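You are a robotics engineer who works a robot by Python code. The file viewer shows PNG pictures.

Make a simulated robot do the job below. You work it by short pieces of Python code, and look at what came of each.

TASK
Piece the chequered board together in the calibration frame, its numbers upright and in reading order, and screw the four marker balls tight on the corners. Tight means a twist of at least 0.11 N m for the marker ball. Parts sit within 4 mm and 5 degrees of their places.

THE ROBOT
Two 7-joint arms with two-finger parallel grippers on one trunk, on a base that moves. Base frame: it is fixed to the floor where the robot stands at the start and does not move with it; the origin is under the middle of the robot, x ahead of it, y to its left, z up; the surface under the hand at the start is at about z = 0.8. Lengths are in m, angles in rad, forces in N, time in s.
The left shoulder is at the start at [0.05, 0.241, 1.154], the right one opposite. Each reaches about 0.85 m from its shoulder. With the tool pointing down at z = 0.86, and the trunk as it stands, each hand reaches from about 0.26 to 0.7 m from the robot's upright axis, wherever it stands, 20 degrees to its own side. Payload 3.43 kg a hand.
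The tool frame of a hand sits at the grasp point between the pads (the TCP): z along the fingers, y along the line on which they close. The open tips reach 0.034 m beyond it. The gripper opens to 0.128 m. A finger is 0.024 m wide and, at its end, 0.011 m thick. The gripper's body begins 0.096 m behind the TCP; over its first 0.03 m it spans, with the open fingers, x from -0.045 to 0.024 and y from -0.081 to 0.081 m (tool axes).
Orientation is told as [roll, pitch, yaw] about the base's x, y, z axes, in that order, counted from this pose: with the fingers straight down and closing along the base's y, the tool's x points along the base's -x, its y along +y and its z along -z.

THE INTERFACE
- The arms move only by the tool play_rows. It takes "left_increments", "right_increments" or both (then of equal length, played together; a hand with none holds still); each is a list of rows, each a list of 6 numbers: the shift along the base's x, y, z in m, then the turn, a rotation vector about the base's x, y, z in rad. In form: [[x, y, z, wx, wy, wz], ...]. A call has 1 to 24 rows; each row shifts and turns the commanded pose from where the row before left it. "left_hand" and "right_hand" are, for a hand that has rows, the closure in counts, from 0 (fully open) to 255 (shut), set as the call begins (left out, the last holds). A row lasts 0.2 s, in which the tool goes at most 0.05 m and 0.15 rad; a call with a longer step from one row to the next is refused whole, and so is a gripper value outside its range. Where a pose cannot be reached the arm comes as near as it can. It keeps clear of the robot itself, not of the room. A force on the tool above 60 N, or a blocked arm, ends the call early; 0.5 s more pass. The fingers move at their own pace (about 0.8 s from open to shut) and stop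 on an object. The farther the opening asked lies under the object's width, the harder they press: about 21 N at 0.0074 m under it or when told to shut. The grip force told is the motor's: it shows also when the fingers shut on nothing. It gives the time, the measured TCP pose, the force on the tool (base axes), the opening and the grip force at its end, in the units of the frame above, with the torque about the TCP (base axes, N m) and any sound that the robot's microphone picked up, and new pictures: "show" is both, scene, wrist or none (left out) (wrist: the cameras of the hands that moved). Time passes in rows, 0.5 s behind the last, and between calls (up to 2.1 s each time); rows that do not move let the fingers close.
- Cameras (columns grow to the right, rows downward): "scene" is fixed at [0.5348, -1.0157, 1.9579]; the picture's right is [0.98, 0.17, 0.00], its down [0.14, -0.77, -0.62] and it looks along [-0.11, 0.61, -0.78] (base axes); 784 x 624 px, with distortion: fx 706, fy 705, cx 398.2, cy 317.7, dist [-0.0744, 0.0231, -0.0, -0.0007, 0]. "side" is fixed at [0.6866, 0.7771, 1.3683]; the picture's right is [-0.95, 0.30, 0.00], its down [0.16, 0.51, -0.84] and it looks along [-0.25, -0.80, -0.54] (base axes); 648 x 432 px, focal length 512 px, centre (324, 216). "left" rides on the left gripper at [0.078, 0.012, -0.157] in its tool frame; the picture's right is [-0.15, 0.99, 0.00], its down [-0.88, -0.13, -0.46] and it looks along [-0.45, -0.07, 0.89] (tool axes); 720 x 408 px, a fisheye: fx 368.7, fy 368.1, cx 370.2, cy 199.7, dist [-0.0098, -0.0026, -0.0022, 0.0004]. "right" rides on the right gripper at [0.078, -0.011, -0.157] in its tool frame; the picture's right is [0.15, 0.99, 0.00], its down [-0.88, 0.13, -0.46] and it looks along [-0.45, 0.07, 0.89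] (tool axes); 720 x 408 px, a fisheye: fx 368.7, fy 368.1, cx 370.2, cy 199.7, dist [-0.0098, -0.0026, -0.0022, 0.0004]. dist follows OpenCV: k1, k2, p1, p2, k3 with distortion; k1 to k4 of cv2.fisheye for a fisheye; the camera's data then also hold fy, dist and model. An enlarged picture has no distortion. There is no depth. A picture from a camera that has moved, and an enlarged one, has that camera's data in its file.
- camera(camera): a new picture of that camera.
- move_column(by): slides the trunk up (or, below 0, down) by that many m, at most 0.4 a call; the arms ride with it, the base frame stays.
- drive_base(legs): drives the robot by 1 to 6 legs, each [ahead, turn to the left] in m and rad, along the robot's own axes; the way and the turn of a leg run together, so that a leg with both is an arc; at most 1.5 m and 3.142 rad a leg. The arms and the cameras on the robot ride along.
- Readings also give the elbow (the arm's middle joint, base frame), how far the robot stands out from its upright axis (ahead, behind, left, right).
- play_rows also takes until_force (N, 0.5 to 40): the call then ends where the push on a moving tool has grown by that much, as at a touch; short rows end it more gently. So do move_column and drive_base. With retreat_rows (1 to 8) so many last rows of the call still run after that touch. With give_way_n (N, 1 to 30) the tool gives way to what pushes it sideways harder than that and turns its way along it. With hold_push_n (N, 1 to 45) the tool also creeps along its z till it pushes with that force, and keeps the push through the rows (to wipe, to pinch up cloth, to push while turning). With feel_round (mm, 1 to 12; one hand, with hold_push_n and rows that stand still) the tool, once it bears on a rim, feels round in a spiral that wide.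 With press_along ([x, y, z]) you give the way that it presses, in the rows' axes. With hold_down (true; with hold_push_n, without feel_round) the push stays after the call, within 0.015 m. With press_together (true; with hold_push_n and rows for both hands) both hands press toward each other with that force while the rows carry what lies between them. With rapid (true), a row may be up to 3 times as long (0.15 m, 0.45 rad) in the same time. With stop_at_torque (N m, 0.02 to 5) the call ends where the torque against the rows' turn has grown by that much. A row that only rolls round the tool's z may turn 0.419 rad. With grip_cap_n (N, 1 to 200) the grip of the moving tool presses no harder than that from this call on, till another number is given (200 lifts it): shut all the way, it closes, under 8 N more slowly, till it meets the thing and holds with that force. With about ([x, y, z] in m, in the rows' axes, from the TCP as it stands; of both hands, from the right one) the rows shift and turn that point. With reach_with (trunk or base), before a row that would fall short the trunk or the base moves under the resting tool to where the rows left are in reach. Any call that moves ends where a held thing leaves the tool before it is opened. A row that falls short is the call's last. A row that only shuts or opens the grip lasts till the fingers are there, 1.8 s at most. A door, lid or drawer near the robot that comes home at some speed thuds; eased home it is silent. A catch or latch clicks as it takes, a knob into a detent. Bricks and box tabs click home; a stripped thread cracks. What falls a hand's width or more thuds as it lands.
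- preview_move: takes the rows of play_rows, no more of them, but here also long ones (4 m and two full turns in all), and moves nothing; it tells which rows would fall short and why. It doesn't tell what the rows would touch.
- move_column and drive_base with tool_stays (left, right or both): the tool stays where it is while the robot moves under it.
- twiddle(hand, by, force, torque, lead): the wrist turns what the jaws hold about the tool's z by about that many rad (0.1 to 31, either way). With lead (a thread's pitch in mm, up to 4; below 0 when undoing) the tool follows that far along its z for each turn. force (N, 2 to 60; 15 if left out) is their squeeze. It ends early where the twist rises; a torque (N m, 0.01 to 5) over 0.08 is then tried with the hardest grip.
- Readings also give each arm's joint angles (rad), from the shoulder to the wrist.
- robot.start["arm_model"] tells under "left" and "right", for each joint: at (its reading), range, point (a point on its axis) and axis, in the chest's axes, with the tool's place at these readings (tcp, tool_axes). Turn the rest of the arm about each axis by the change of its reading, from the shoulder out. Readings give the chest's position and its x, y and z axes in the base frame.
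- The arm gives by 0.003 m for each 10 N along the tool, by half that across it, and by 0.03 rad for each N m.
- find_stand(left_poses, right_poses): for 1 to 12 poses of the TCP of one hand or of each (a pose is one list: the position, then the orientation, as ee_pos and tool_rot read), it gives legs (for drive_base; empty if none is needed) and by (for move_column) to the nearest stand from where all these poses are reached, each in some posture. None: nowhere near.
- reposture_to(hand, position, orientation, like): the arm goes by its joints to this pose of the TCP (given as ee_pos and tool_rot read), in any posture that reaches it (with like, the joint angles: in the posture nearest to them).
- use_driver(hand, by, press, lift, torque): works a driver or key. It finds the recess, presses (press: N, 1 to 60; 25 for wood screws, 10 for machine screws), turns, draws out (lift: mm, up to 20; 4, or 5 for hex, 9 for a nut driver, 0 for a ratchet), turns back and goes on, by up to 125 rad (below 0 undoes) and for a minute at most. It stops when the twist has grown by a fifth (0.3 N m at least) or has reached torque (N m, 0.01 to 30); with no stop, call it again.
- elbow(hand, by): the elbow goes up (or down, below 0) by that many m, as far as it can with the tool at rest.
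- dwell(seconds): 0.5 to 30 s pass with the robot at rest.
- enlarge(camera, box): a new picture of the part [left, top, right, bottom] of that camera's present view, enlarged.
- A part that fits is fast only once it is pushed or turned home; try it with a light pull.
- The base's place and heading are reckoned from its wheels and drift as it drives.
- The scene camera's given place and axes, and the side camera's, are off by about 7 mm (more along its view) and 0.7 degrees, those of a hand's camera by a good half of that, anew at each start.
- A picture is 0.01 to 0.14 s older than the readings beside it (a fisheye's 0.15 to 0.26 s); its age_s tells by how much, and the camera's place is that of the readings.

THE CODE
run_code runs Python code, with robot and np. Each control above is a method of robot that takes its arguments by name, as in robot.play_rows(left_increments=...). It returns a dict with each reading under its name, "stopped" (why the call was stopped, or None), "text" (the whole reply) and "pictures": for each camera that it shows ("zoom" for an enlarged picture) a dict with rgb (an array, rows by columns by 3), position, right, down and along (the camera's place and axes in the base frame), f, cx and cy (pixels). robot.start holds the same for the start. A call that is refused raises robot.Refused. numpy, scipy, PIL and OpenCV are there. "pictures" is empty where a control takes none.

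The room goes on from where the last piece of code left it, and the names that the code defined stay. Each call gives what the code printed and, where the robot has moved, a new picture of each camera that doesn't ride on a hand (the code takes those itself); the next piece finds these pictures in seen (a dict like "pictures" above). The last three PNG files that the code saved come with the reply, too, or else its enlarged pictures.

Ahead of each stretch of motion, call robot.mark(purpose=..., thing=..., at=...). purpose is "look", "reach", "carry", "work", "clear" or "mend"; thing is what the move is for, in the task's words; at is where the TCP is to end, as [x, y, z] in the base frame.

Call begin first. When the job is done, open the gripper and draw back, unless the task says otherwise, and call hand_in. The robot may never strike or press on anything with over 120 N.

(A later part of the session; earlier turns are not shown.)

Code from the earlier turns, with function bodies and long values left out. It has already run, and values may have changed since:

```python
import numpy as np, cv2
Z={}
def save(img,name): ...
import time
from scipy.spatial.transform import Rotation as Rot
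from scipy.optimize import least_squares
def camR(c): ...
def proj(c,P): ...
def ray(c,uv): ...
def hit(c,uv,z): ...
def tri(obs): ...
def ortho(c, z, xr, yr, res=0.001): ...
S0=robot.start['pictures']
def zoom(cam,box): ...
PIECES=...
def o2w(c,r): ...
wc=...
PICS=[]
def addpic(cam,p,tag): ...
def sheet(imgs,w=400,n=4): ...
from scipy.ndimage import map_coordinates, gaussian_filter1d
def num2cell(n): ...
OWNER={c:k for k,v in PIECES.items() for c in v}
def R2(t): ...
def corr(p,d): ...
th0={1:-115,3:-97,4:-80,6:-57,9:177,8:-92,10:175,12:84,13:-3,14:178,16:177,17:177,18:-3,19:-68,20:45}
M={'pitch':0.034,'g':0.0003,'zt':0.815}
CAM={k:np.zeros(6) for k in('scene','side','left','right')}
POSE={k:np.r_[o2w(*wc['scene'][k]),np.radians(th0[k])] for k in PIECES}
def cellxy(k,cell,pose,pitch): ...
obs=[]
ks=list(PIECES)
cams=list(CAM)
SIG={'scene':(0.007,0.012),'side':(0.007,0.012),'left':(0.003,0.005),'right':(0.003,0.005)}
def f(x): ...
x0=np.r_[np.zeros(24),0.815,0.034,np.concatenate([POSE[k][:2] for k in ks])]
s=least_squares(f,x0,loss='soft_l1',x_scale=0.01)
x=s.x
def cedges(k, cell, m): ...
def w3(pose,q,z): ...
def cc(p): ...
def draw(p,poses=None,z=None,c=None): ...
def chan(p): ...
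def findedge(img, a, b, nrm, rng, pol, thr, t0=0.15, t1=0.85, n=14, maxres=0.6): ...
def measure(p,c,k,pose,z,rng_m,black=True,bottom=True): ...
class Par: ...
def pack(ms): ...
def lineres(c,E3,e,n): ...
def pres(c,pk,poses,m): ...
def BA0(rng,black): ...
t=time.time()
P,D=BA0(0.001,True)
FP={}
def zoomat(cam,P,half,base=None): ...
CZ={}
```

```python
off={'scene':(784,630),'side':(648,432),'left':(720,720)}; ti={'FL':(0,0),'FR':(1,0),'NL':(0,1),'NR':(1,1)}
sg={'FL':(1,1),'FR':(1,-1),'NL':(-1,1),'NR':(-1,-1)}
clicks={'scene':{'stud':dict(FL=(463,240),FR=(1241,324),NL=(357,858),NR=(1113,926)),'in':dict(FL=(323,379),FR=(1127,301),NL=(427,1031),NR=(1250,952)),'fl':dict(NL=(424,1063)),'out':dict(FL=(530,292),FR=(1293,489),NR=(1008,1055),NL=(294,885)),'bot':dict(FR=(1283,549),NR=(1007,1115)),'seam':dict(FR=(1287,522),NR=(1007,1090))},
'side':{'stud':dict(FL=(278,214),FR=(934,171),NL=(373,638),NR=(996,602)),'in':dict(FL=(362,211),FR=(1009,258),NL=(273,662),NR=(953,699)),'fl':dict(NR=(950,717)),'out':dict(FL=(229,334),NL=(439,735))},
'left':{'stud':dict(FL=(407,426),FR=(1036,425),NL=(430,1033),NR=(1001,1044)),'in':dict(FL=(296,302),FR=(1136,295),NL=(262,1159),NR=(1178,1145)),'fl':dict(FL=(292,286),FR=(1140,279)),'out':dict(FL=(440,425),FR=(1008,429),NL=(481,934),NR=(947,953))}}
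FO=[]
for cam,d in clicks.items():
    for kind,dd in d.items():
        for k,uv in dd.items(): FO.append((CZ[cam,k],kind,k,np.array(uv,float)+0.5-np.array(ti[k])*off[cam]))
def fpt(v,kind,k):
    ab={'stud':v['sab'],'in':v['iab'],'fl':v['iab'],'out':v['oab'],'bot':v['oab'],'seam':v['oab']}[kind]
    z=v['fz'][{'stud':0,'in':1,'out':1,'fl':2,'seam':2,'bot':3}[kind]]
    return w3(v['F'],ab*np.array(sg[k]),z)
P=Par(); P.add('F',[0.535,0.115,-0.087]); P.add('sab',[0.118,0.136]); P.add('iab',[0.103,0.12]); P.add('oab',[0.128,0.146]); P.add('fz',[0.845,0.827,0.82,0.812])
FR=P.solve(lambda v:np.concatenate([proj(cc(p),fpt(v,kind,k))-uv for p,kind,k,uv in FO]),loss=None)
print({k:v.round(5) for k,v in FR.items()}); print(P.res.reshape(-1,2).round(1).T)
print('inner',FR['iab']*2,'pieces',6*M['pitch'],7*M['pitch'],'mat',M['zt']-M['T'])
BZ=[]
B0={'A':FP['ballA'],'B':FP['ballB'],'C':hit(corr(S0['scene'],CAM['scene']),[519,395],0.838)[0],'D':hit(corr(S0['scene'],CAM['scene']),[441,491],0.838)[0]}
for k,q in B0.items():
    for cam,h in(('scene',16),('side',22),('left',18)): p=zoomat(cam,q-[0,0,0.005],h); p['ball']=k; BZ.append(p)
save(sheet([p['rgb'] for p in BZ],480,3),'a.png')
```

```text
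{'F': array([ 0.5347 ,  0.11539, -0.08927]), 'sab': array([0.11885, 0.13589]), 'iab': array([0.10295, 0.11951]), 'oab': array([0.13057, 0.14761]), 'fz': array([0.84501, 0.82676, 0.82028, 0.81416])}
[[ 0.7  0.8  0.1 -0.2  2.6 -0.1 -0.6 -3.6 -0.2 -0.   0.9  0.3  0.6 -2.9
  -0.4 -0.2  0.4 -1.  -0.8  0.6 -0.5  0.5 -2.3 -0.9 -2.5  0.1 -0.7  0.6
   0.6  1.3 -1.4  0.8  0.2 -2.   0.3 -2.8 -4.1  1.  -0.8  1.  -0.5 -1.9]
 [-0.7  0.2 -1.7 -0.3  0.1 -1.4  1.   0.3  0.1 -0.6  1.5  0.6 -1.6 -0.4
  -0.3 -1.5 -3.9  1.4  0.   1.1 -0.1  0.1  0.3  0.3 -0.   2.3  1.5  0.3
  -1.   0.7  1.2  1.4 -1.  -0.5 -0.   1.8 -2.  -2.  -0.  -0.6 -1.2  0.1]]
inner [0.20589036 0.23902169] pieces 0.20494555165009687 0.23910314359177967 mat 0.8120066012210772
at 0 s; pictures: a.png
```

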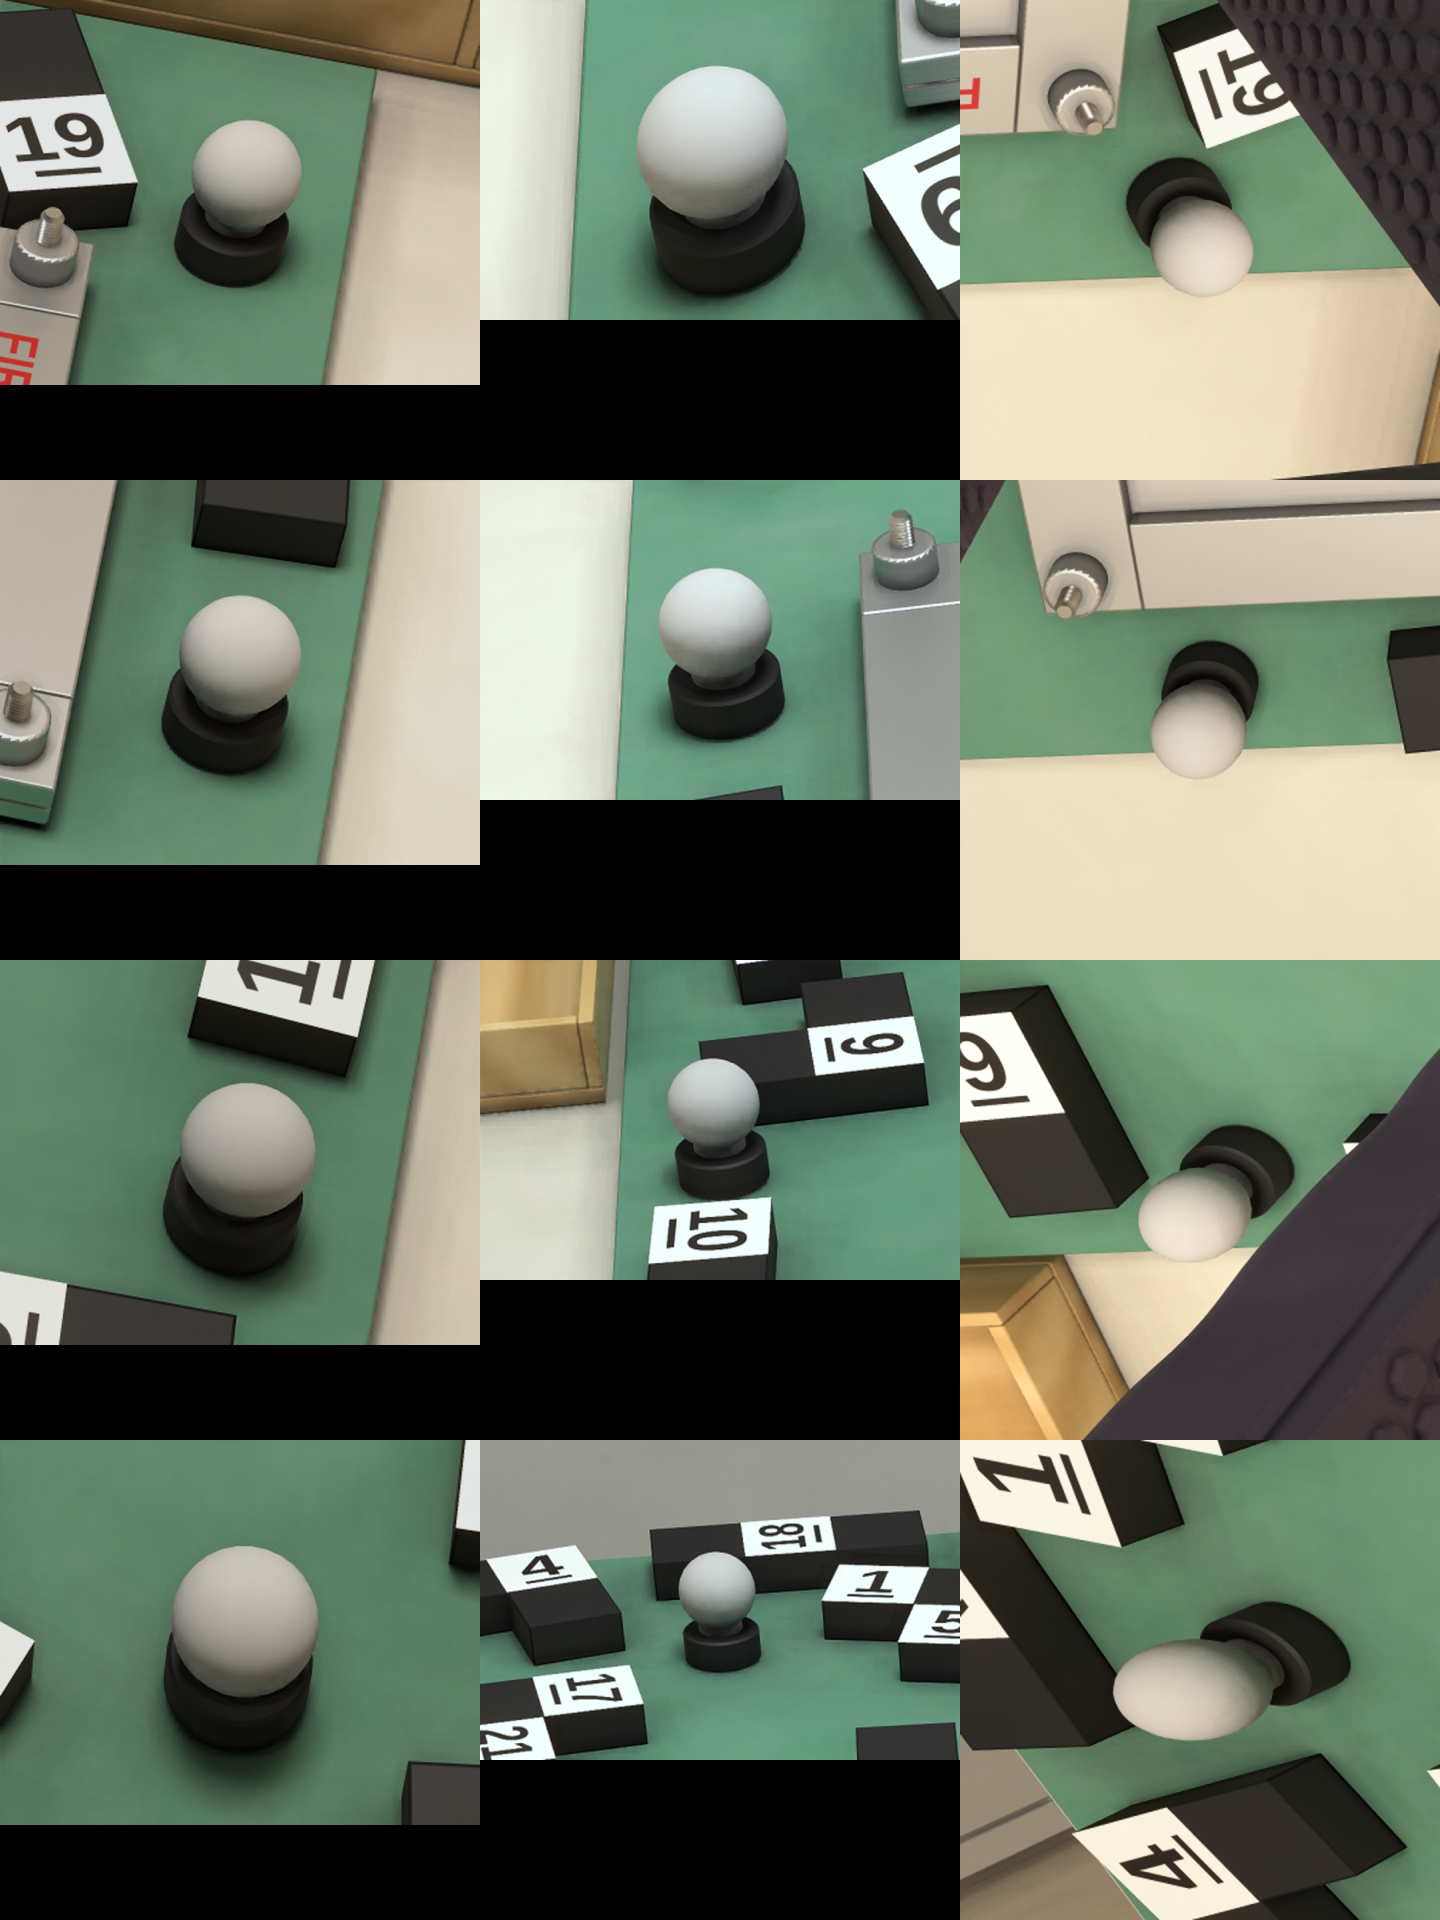

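```python
L0=np.array(robot.start['left_ee_pos']); R0=np.array(robot.start['right_ee_pos'])
FZ={}
for nm,q in(('L+',L0+[0,0.068,-0.025]),('L-',L0+[0,-0.068,-0.025]),('R+',R0+[0,0.068,-0.025]),('R-',R0+[0,-0.068,-0.025])):
    FZ['side',nm]=zoomat('side',q,26); FZ['scene',nm]=zoomat('scene',q,22)
    h='left' if nm[0]=='L' else 'right'
    FZ[h,nm]=zoomat(h,q-[0,0,0.005],40)
def fingerwire(p,tcp,Rt,gap,c=None,im=None):
    im=p['rgb'].copy() if im is None else im; c=c or cc(p)
    for s in(1,-1):
        V=np.array([[x,s*y,z] for z in(0.034,0.014) for x,y in((0.012,gap/2),(-0.012,gap/2),(-0.012,gap/2+0.011),(0.012,gap/2+0.011))])
        uv=((proj(c,tcp+V@Rt.T)-0.5)*16).astype(int)
        for a,b in[(0,1),(1,2),(2,3),(3,0),(0,4),(1,5),(2,6),(3,7)]:
            if np.abs(uv[[a,b]]).max()<1e5: cv2.line(im,tuple(uv[a]),tuple(uv[b]),(255,255,0),1,cv2.LINE_AA,4)
    return im
RD=np.diag([-1.,1,-1])
def toolR(rpy): return Rot.from_euler('xyz',rpy).as_matrix()@RD
def bright(im,g=0.6): return (255*(im/255.)**g).astype(np.uint8)
for i,cam in enumerate(('side','scene','hand')):
    ims=[]
    for nm in('L+','L-','R+','R-'):
        h='left' if nm[0]=='L' else 'right'; p=FZ[cam if cam!='hand' else h,nm]
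        ims.append(fingerwire(p,np.array(robot.start[h+'_ee_pos']),toolR(robot.start[h+'_tool_rot']),0.128,im=bright(p['rgb'])))
    save(sheet(ims,ims[0].shape[1],2),'abc'[i]+'.png')
```

```text
at 0 s; pictures: a.png, b.png, c.png
```

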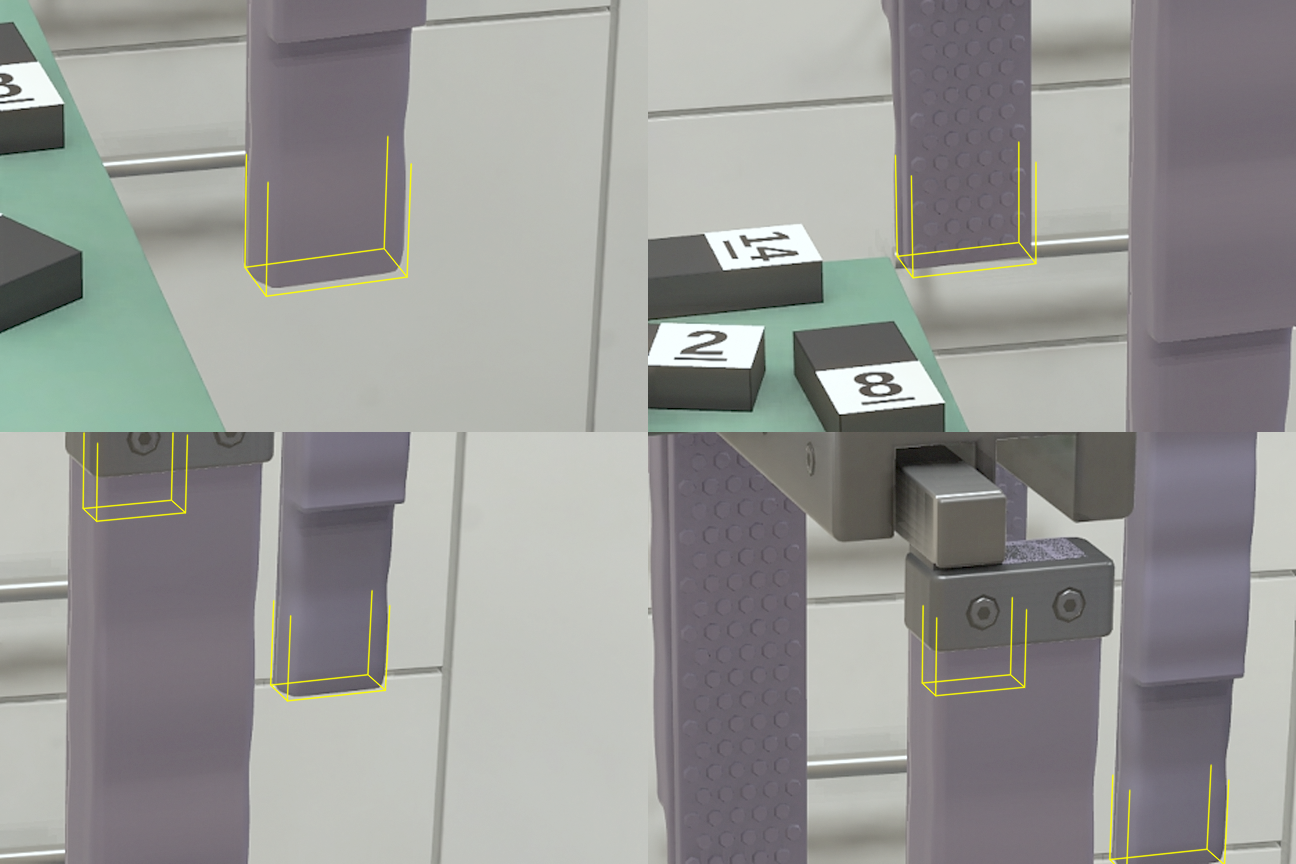

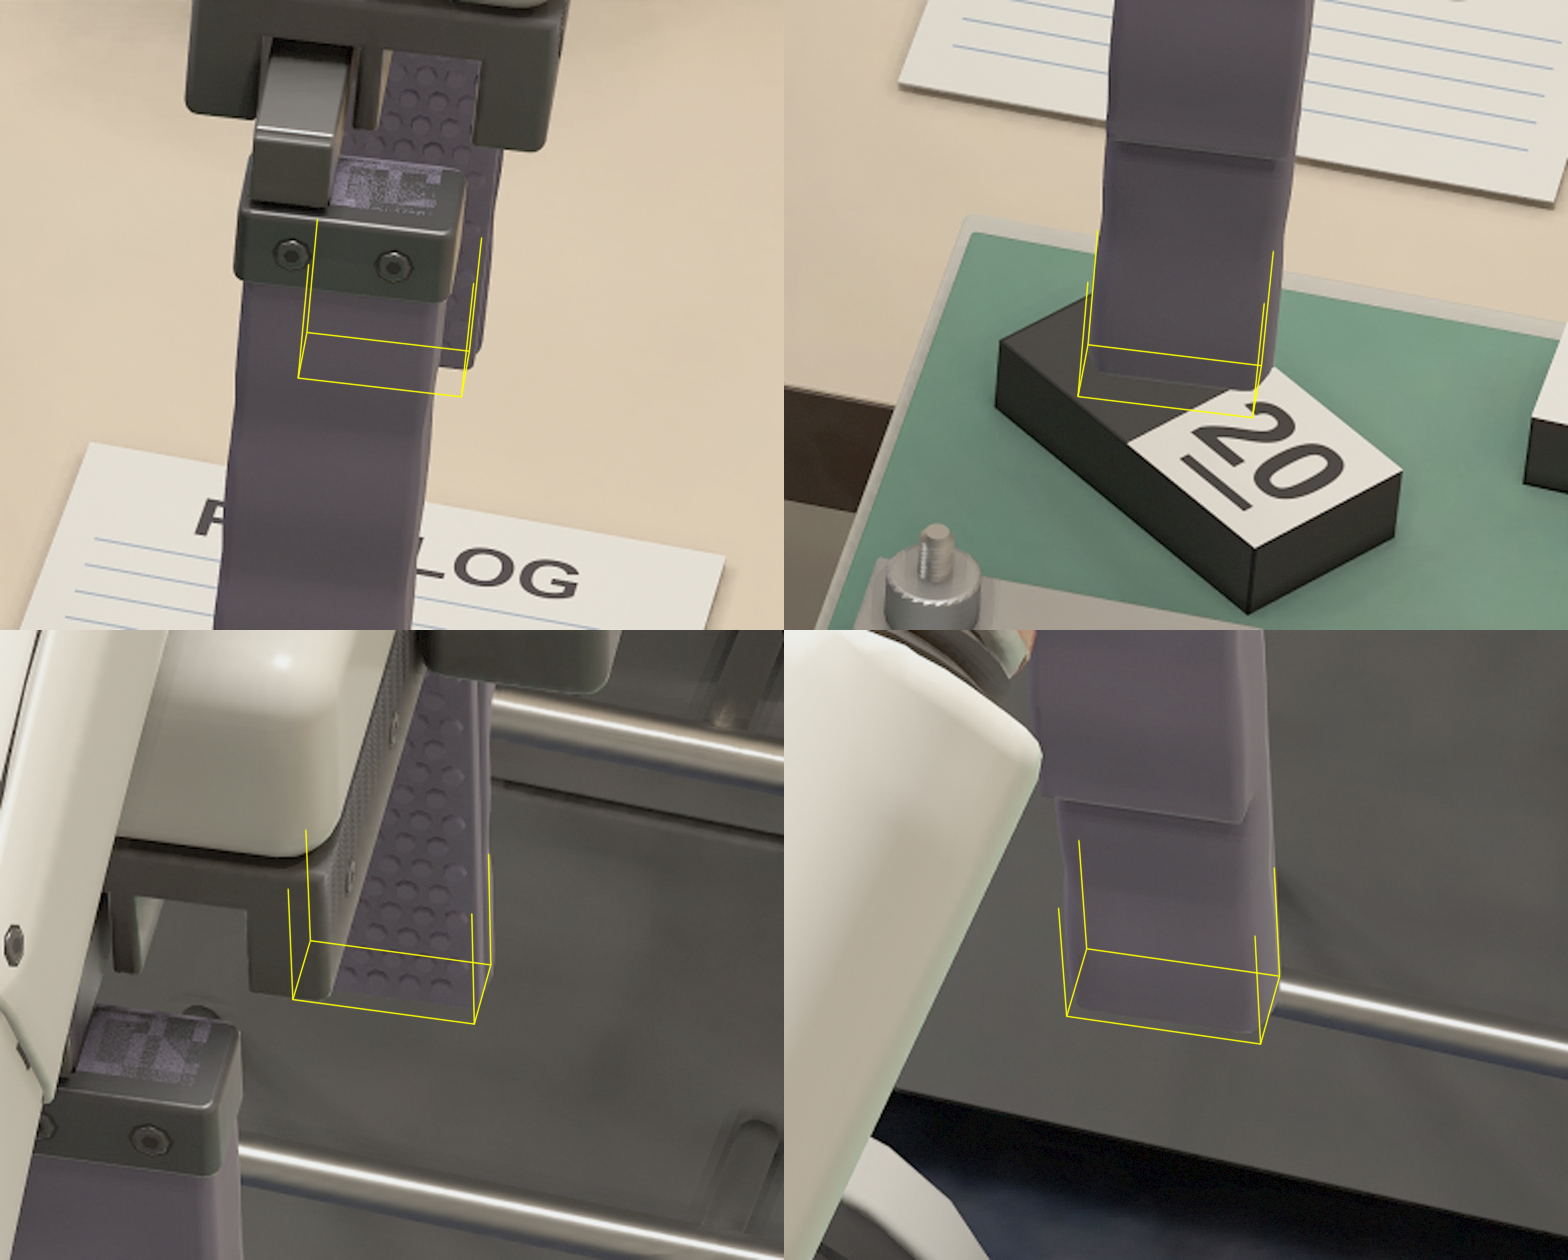

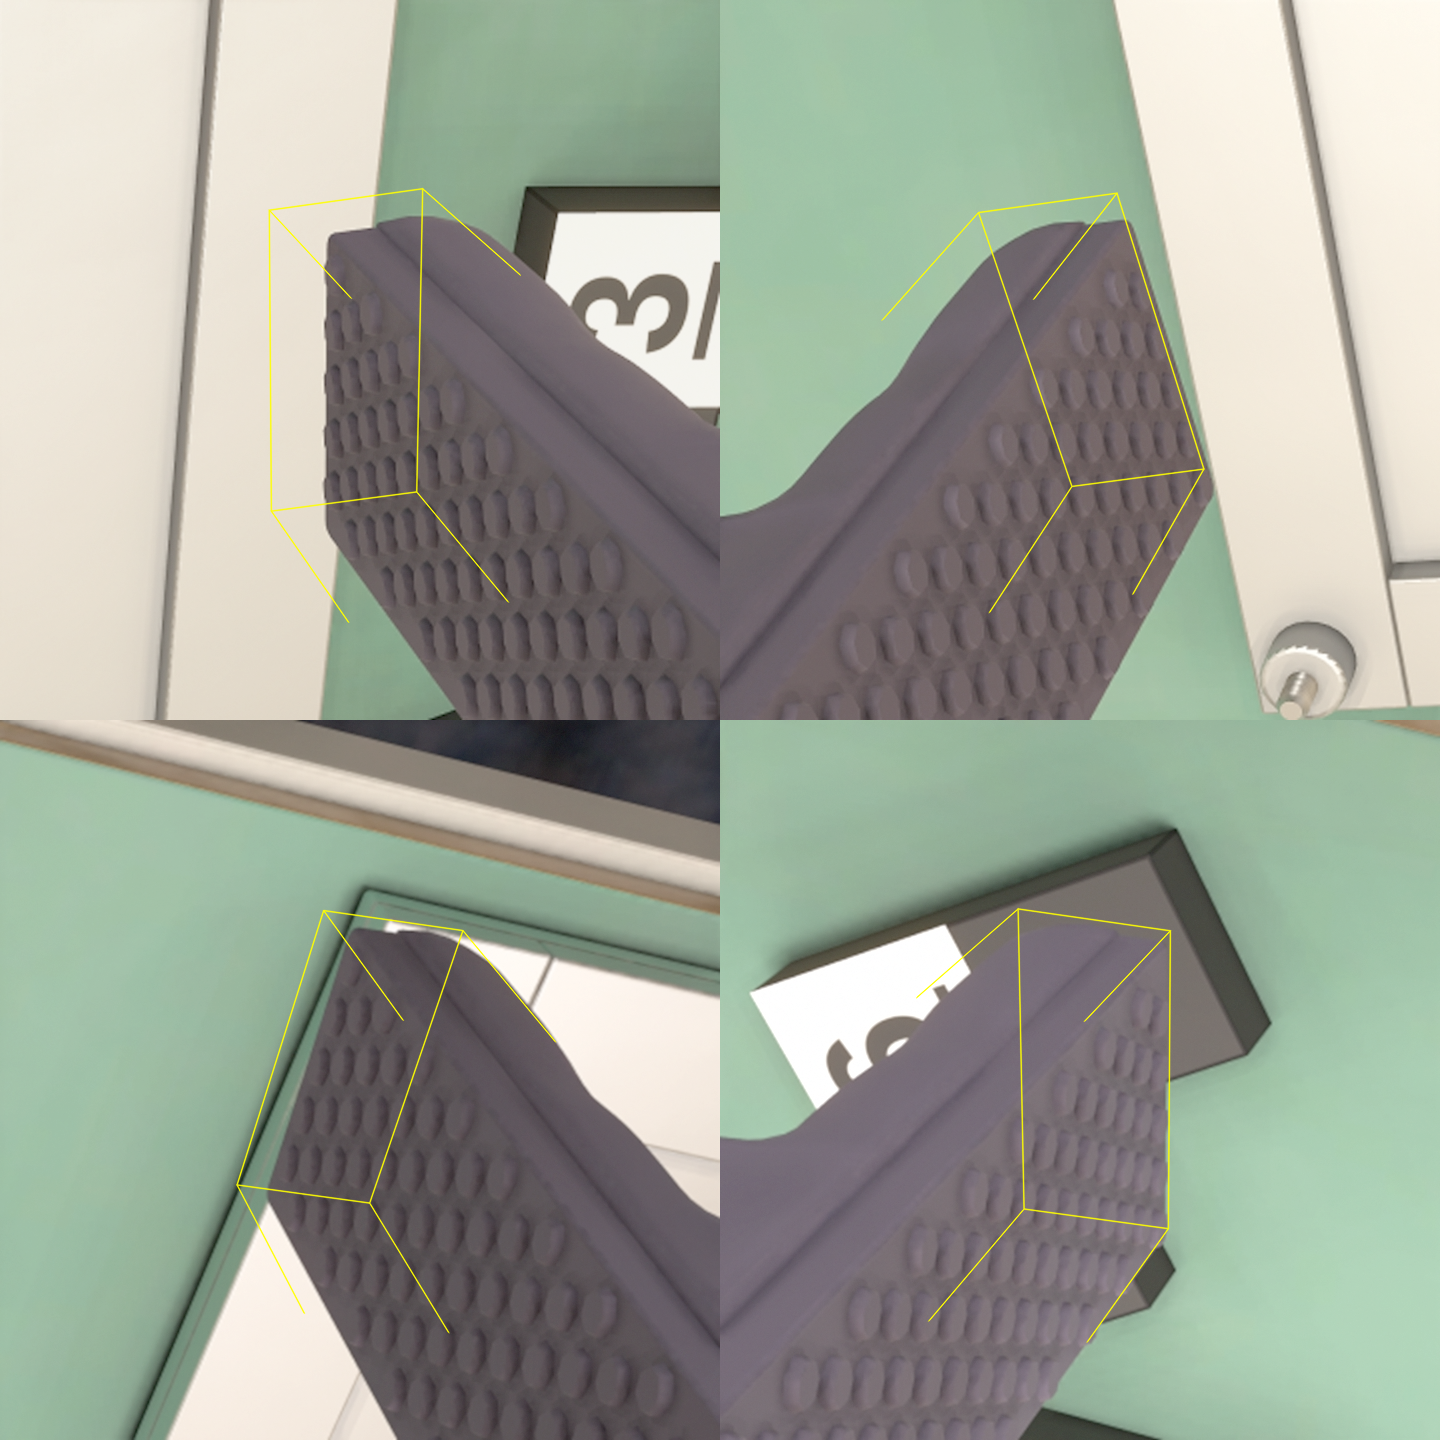

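```python
def ps(x,y,yaw,z=0.857): return [x,y,z,0,0,float((yaw+np.pi)%(2*np.pi)-np.pi)]
Lp=[ps(0.713,0.271,0.5,0.865),ps(0.69,-0.005,0.3,0.865),ps(0.70,0.08,1.57),ps(0.667,0.30,0.3),ps(0.48,0.33,2.4),ps(0.45,0.14,1.5),ps(0.61,0.11,1.5),ps(0.428,0.261,0.5,0.88)]
Rp=[ps(0.596,-0.542,-1.45),ps(0.503,-0.547,-0.1),ps(0.39,-0.543,-3.1),ps(0.665,-0.235,-3.2),ps(0.62,0.17,-1.66),ps(0.57,0.215,-0.09),ps(0.48,0.22,-0.09),ps(0.64,-0.031,-1,0.88),ps(0.404,-0.01,-1,0.88),ps(0.372,-0.43,-1.6)]
r=robot.find_stand(left_poses=Lp,right_poses=Rp); print(r['text'])
a=zoom('side',[380,60,648,432]); a['cam']='side'; b=zoom('scene',[130,150,420,530]); b['cam']='scene'
save(a['rgb'],'a.png'); save(b['rgb'],'b.png'); Z['body_s']=a; Z['body_c']=b
```

```text
legs: None
by: None
at 0 s; pictures: scene, side, a.png, b.png
```

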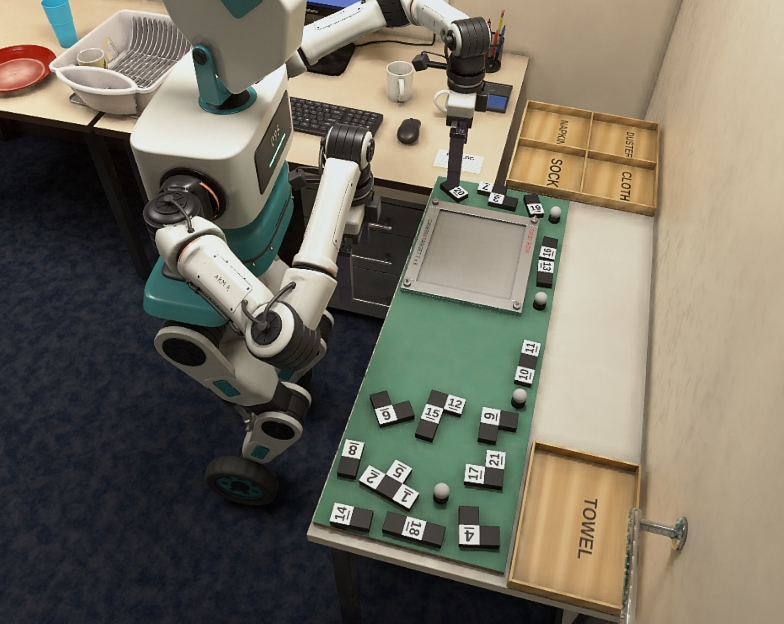

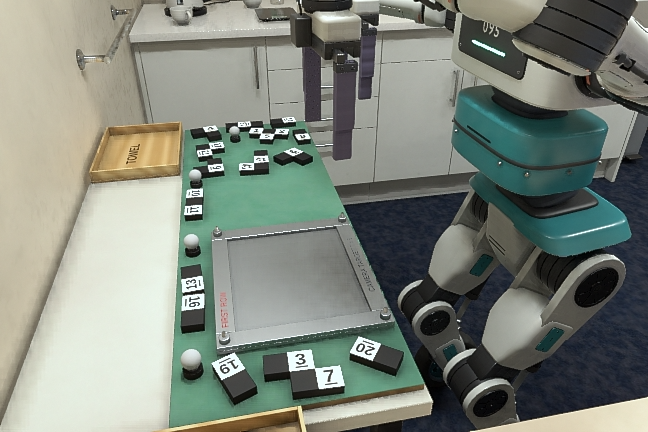

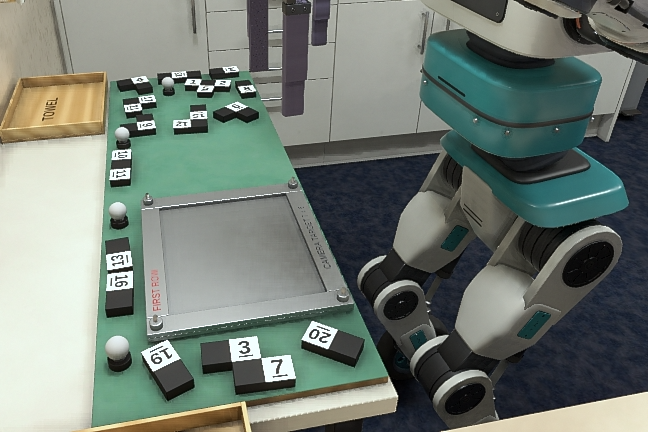

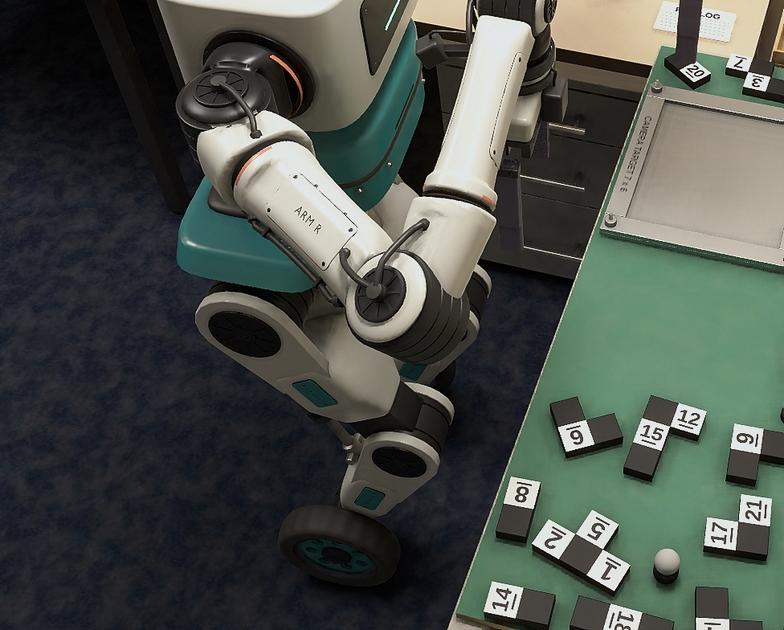

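```python
for nm,kw in [('L all',dict(left_poses=Lp)),('R all',dict(right_poses=Rp)),('R picks',dict(right_poses=Rp[:4])),('R frame',dict(right_poses=Rp[4:9])),('ballA',dict(left_poses=Lp[:1])),('ballB',dict(left_poses=Lp[1:3])),('R4',dict(right_poses=[Rp[0],Rp[4]])),('R5',dict(right_poses=[Rp[0],Rp[5]]))]:
    r=robot.find_stand(**kw); print(nm,r['text'].replace('\n',' '))
AM=robot.start['arm_model']
def fk(h,q,full=False):
    m=AM[h]; R=np.eye(3); t=np.zeros(3); pts=[]; axs=[]
    for a,p,ax,qi in zip(m['at'],m['point'],m['axis'],q):
        p=np.array(p); ax=np.array(ax)/np.linalg.norm(ax); pts.append(R@p+t); axs.append(R@ax)
        Ri=Rot.from_rotvec(ax*(qi-a)).as_matrix(); t=t+R@(p-Ri@p); R=R@Ri
    out=(R@np.array(m['tcp'])+t, R@np.array(m['tool_axes']).T)
    return out+(np.array(pts),np.array(axs)) if full else out
for h in('left','right'):
    q=np.array(AM[h]['at']); ds=[]
    for e in(0.035,0.2,0.4,0.6,0.8,1.0,1.5,2,2.5):
        q[3]=e; o=fk(h,q,True); ds.append(round(np.linalg.norm(o[2][5]-o[2][1]),3))
    print(h,ds)
print(tri([(cc(Z['body_s']),(399,304)),(cc(Z['body_c']),(400,460))]))
print(hit(cc(Z['body_c']),[(457,622),(600,222)],0.8), hit(cc(Z['body_c']),[(336,556)],0.1))
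```

```text
L all legs: [[0.0, -0.464], [0.1677, 0.0], [0.0, 0.202]] by: -0.2
R all legs: [[0.075, 0.0], [0.0, 0.524]] by: 0.0
R picks legs: [[0.0, -0.464], [0.1677, 0.0], [0.0, 0.464]] by: 0.0
R frame legs: [[0.0, 1.107], [0.1677, 0.0], [0.0, -0.845]] by: 0.0
ballA legs: [[0.225, 0.0]] by: 0.0
ballB legs: [[0.225, 0.0]] by: 0.0
R4 legs: [[0.0, 0.321], [0.2372, 0.0], [0.0, -0.321]] by: 0.0
R5 legs: [[0.0, 0.321], [0.2372, 0.0], [0.0, -0.321]] by: 0.0
left [np.float64(0.611), np.float64(0.611), np.float64(0.606), np.float64(0.595), np.float64(0.577), np.float64(0.555), np.float64(0.474), np.float64(0.363), np.float64(0.23)]
right [np.float64(0.611), np.float64(0.611), np.float64(0.606), np.float64(0.595), np.float64(0.577), np.float64(0.554), np.float64(0.474), np.float64(0.363), np.float64(0.23)]
(array([ 0.08855182, -0.13929957,  0.34566514]), [0.009472919787343867, 0.009472919787343954])
[[ 0.33302252 -0.56423905  0.8       ]
 [ 0.38654769  0.01408833  0.8       ]] [[-0.02568137 -0.21354487  0.1       ]]
at 0 s; pictures: scene, side
```

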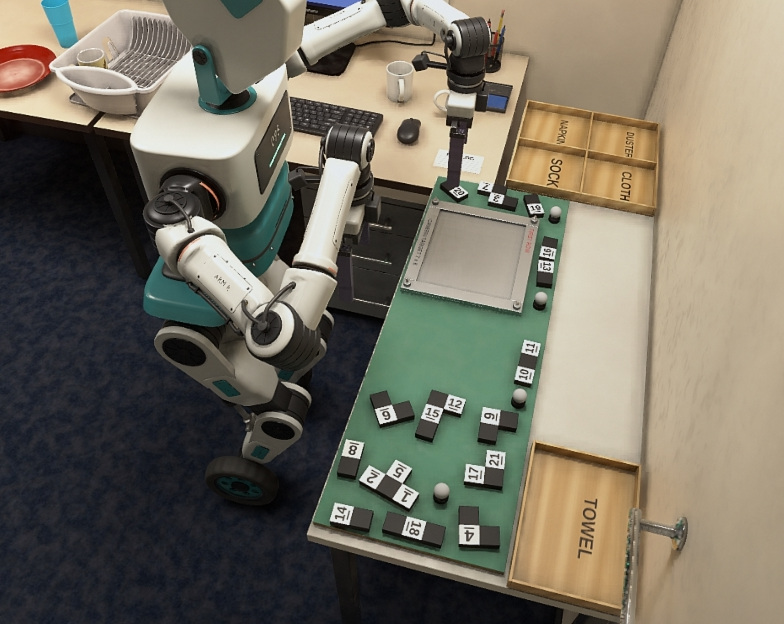

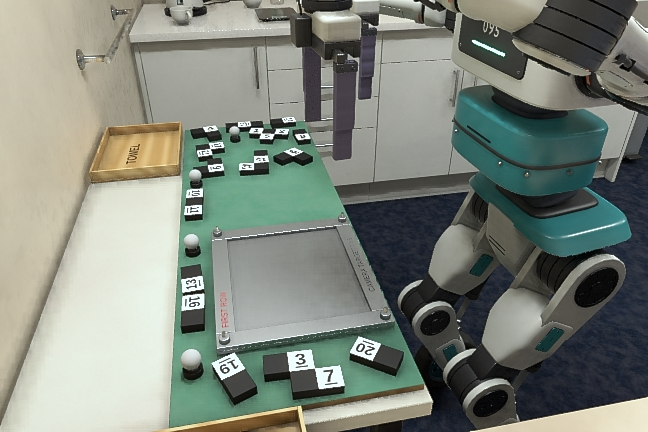

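```python
try:
    import matplotlib; matplotlib.use('Agg'); import matplotlib.pyplot as plt; HAVE=True
except Exception as e: print(e); HAVE=False
def fw(u,v,z,F=None): return w3(FR['F'] if F is None else F,(u,v),z)
zr=FR['fz'][1]
rows=[]
for nm,(u,v),ax in[('left wall',(-0.09,0.1195),1),('right wall',(-0.09,-0.1195),1),('left seam',(-0.108,0.1195),1),('right seam',(-0.108,-0.1195),1),('left out',(-0.09,0.1475),1),('right out',(-0.09,-0.1475),1),('far wall',(0.103,0.0),0),('near wall',(-0.103,0.0),0),('far out',(0.1305,0.0),0),('near out',(-0.1305,0.0),0)]:
    line=[]
    for cam in('left','scene','side'):
        p=zoomat(cam,fw(u,v,zr),22 if cam!='side' else 30); c=cc(p)
        s=np.arange(-0.005,0.005,0.00002); t=np.linspace(-0.004,0.004,60)
        Q=np.array([[fw(u+ti*(ax==1)+si*(ax==0),v+si*(ax==1)+ti*(ax==0),zr) for si in s[::10]] for ti in t[::59]])
        Q=np.array([[np.interp(np.arange(len(s))/10,np.arange(50),Q[j,:,k],right=np.nan) for k in range(3)] for j in(0,1)]).transpose(0,2,1); Q=np.nan_to_num(Q,nan=0.5)
        Q=Q[0][None]+(Q[1]-Q[0])[None]*np.linspace(0,1,60)[:,None,None]
        uv=(proj(c,Q)-0.5).astype(np.float32); im=cv2.remap(p['rgb'],uv[...,0],uv[...,1],cv2.INTER_CUBIC)
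        im=np.repeat(im.mean(0,keepdims=True),90,0).astype(np.uint8)
        for j in range(0,500,50): im[70:,j]=(255,0,0)
        im[55:,250]=(255,0,0); cv2.putText(im,f'{nm} {cam} {(v if ax else u)*1000:.1f}',(2,14),0,0.5,(0,0,255),1)
        line.append(im)
    rows.append(np.hstack(line))
save(np.vstack(rows),'a.png')
```

```text
No module named 'matplotlib'
at 0 s; pictures: a.png
```

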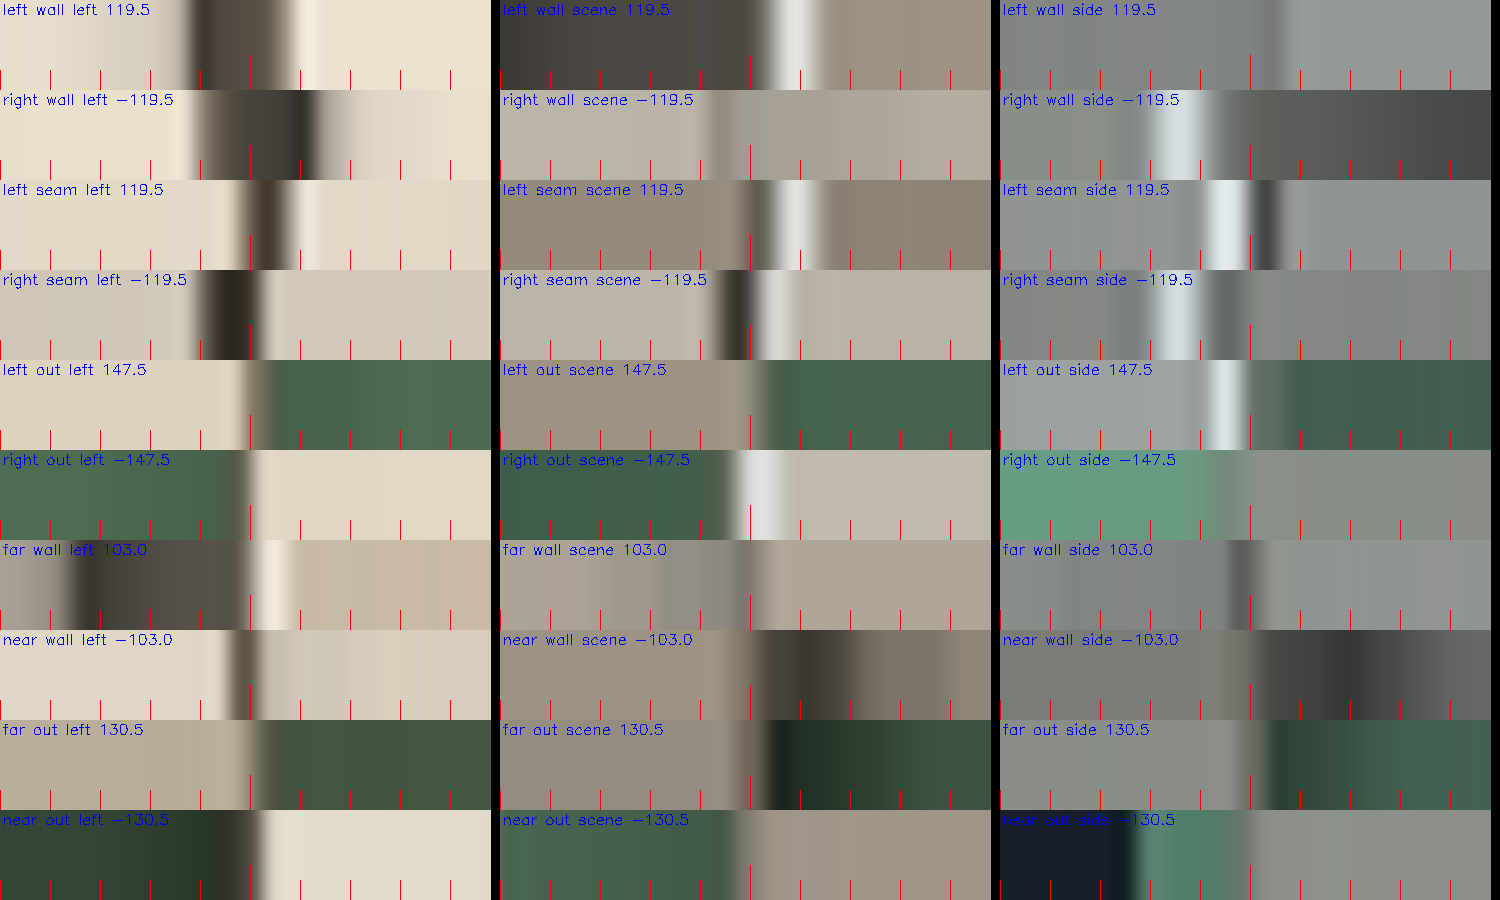

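```python
FR['iab']=np.array([0.1027,0.11975])
bc={'A':[(246.5,174.5),(232,142),(242,248)],'B':[(240,176),(235.5,145),(238,250)],'C':[(248,190),(233.5,143),(234,254)],'D':[(245,181),(237,149),(232,249)]}
def sphere_edges(p,c,ctr,rad,rng=0.0012,n=72,thr=6):
    chan(p); cp=np.asarray(c['position']); d=ctr-cp; D=np.linalg.norm(d); d/=D
    e1=np.cross(d,[0.3,0.5,0.8]); e1/=np.linalg.norm(e1); e2=np.cross(d,e1); al=np.arcsin(rad/D); out=[]
    ss=np.linspace(-rng,rng,61)/D
    for a in np.linspace(0,2*np.pi,n,endpoint=False):
        e=e1*np.cos(a)+e2*np.sin(a); uv=proj(c,cp+np.cos(al+ss)[:,None]*d+np.sin(al+ss)[:,None]*e)
        if uv.min()<2 or uv[:,0].max()>p['R'].shape[1]-2 or uv[:,1].max()>p['R'].shape[0]-2: continue
        V=map_coordinates(p['R'],[uv[:,1]-0.5,uv[:,0]-0.5],order=1); st=np.linalg.norm(uv[1]-uv[0])
        g=-gaussian_filter1d(V,1.0/st,order=1)/st; j=np.argmax(g)
        if g[j]>thr and 3<j<57: out.append(uv[j])
    return np.array(out).reshape(-1,2)
def fitsphere(pcs,ctr,rad,fixr=False,rngs=(0.0015,0.0007)):
    for rng in rngs:
        E=[(np.asarray(c['position']),ray(c,sphere_edges(p,c,ctr,rad,rng))) for p,c in pcs]
        f=lambda x:np.r_[np.concatenate([np.linalg.norm(np.cross(d,x[:3]-cp),axis=1)-x[3] for cp,d in E])/1e-4,(x[3]-rad)/(1e-6 if fixr else 1e-2)]
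        s=least_squares(f,np.r_[ctr,rad],loss='cauchy',x_scale=1e-3); ctr,rad=s.x[:3],s.x[3]
    return ctr,rad,np.median(np.abs(s.fun))*0.1,[len(d) for _,d in E]
BALL={}
for k in 'ABCD':
    pp=[p for p in BZ if p['ball']==k]
    q,e=tri([(cc(p),np.array(uv)*p['rgb'].shape[1]/480) for p,uv in zip(pp,bc[k])])
    o=fitsphere([(p,cc(p)) for p in pp],q,0.013); BALL[k]=o[0]; print(k,q.round(4),o)
def gripgeo(k,rc,ax,pose):
    ctr=cellxy(k,rc,pose,M['pitch']); yaw=pose[2]+(np.pi/2 if ax=='u' else 0); return ctr,yaw
def rectdist(P,ctr,th,hu,hv):
    q=np.abs((P-ctr)@R2(th))-[hu,hv]; return np.linalg.norm(np.maximum(q,0),axis=1)+np.minimum(q.max(1),0)
def clearance(k,rc,ax,w,others,margin=0.004):
    ctr,yaw=gripgeo(k,rc,ax,POSE[k]); res=[]
    for s in(1,-1):
        L=np.array([[a,s*(w*M['pitch']/2+margin+b)] for a in np.linspace(-0.012,0.012,9) for b in np.linspace(0,0.012,5)]); Pw=ctr+L@R2(yaw).T
        d={f'p{o}':min(rectdist(Pw,cellxy(o,c,POSE[o],M['pitch']),POSE[o][2],M['pitch']/2,M['pitch']/2).min() for c in PIECES[o]) for o in others if o!=k}
        d['frame']=rectdist(Pw,FR['F'][:2],FR['F'][2],0.131,0.148).min()
        for b,q in BALL.items(): d[b]=np.linalg.norm(Pw-q[:2],axis=1).min()-0.013
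        m=min(d,key=d.get); res.append((m,round(d[m]*1000,1)))
    return res
ORDER=[19,12,20,8,16,17,9,13,14,18,6,1,10,3,4]
cand={19:[((4.5,1),'v',1),((4,1),'v',1),((4.5,1),'u',2)],12:[((3,0.5),'v',2),((4,0),'u',3)],20:[((5,2.5),'u',1)],8:[((1.5,0),'v',1)],16:[((4,2.5),'u',1),((4,3),'u',1),((4,2.5),'v',2)],17:[((4.5,4),'u',2),((5,5),'u',1)],
9:[((2,1.5),'v',2),((2.5,2),'u',2)],13:[((3,3.5),'u',1),((3,3.5),'v',2)],14:[((3.5,5),'v',1),((3.5,5),'u',2)],18:[((4,6),'u',3),((4,6),'v',1)],6:[((1,2.5),'v',2),((1.5,3),'u',2)],1:[((0,1),'v',3),((0.5,1),'u',2)],10:[((2,5),'u',1),((2,5),'v',3)],3:[((0.5,4),'u',2),((0,3.5),'v',2),((1,4.5),'v',2)],4:[((0,5.5),'v',2),((0.5,6),'u',2)]}
for i,k in enumerate(ORDER):
    for g in cand[k]: print(k,g,clearance(k,*g,ORDER[i:]), gripgeo(k,g[0],g[1],POSE[k])[0].round(3), round(np.degrees(gripgeo(k,g[0],g[1],POSE[k])[1])))
```

```text
A [0.7133 0.2713 0.8383] (array([0.71333143, 0.27123895, 0.83825335]), np.float64(0.01347830285158975), np.float64(0.04447394896954504), [55, 65, 41])
B [ 0.6895 -0.006   0.8379] (array([ 0.6895301 , -0.0058907 ,  0.83825081]), np.float64(0.013478570185009388), np.float64(0.04283420802451716), [62, 52, 37])
C [ 0.66   -0.259   0.8384] (array([ 0.6601721 , -0.25888217,  0.83825465]), np.float64(0.013489204783416574), np.float64(0.03169112413383031), [69, 55, 40])
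D [ 0.5397 -0.4771  0.8387] (array([ 0.53981766, -0.47699874,  0.83826748]), np.float64(0.013477328210365194), np.float64(0.027424173640901855), [66, 45, 49])
19 ((4.5, 1), 'v', 1) [('p3', np.float64(4.0)), ('A', np.float64(20.9))] [0.662 0.303] 107
19 ((4, 1), 'v', 1) [('p3', np.float64(0.1)), ('A', np.float64(37.8))] [0.657 0.32 ] 107
19 ((4.5, 1), 'u', 2) [('frame', np.float64(-0.6)), ('p3', np.float64(25.7))] [0.662 0.303] 197
12 ((3, 0.5), 'v', 2) [('p6', np.float64(18.4)), ('p9', np.float64(18.0))] [ 0.524 -0.289] 80
12 ((4, 0), 'u', 3) [('p6', np.float64(43.1)), ('p6', np.float64(56.2))] [ 0.502 -0.32 ] 170
20 ((5, 2.5), 'u', 1) [('frame', np.float64(19.0)), ('p3', np.float64(26.0))] [0.467 0.323] 137
8 ((1.5, 0), 'v', 1) [('p1', np.float64(1.2)), ('p1', np.float64(52.2))] [ 0.372 -0.436] -92
16 ((4, 2.5), 'u', 1) [('p13', np.float64(30.3)), ('frame', np.float64(-1.0))] [0.703 0.161] 263
16 ((4, 3), 'u', 1) [('p13', np.float64(47.3)), ('frame', np.float64(-0.5))] [0.705 0.178] 263
16 ((4, 2.5), 'v', 2) [('p13', np.float64(-7.2)), ('frame', np.float64(21.5))] [0.703 0.161] 173
17 ((4.5, 4), 'u', 2) [('p9', np.float64(62.9)), ('D', np.float64(27.8))] [ 0.61  -0.429] 271
17 ((5, 5), 'u', 1) [('p9', np.float64(33.2)), ('p9', np.float64(25.7))] [ 0.627 -0.395] 271
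9 ((2, 1.5), 'v', 2) [('C', np.float64(97.4)), ('C', np.float64(26.7))] [ 0.609 -0.323] 178
9 ((2.5, 2), 'u', 2) [('C', np.float64(24.7)), ('C', np.float64(65.7))] [ 0.627 -0.307] 268
13 ((3, 3.5), 'u', 1) [('frame', np.float64(0.4)), ('frame', np.float64(54.4))] [0.698 0.083] 89
13 ((3, 3.5), 'v', 2) [('frame', np.float64(18.5)), ('frame', np.float64(25.1))] [0.698 0.083] -1
14 ((3.5, 5), 'v', 1) [('p18', np.float64(43.8)), ('p1', np.float64(26.6))] [ 0.396 -0.544] 178
14 ((3.5, 5), 'u', 2) [('p18', np.float64(4.8)), ('p1', np.float64(64.6))] [ 0.396 -0.544] 268
18 ((4, 6), 'u', 3) [('p1', np.float64(28.4)), ('p4', np.float64(6.7))] [ 0.503 -0.547] 84
18 ((4, 6), 'v', 1) [('p1', np.float64(4.0)), ('p1', np.float64(52.2))] [ 0.503 -0.547] -6
6 ((1, 2.5), 'v', 2) [('p1', np.float64(105.1)), ('p1', np.float64(82.9))] [ 0.433 -0.329] -63
6 ((1.5, 3), 'u', 2) [('p1', np.float64(149.4)), ('p1', np.float64(61.1))] [ 0.41  -0.322] 27
1 ((0, 1), 'v', 3) [('D', np.float64(15.9)), ('D', np.float64(128.3))] [ 0.449 -0.48 ] -111
1 ((0.5, 1), 'u', 2) [('D', np.float64(61.7)), ('D', np.float64(78.7))] [ 0.455 -0.464] -21
10 ((2, 5), 'u', 1) [('C', np.float64(70.2)), ('C', np.float64(70.3))] [ 0.672 -0.167] 263
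10 ((2, 5), 'v', 3) [('C', np.float64(12.3)), ('frame', np.float64(57.7))] [ 0.672 -0.167] 173
3 ((0.5, 4), 'u', 2) [('frame', np.float64(99.6)), ('frame', np.float64(11.4))] [0.574 0.323] -8
3 ((0, 3.5), 'v', 2) [('frame', np.float64(29.6)), ('frame', np.float64(34.1))] [0.588 0.304] -98
3 ((1, 4.5), 'v', 2) [('frame', np.float64(65.5)), ('frame', np.float64(70.0))] [0.559 0.342] -98
4 ((0, 5.5), 'v', 2) [('D', np.float64(105.6)), ('D', np.float64(48.1))] [ 0.613 -0.54 ] -83
4 ((0.5, 6), 'u', 2) [('D', np.float64(22.7)), ('D', np.float64(86.0))] [ 0.593 -0.525] 7
at 0 s; pictures: none, as the robot has not moved
```

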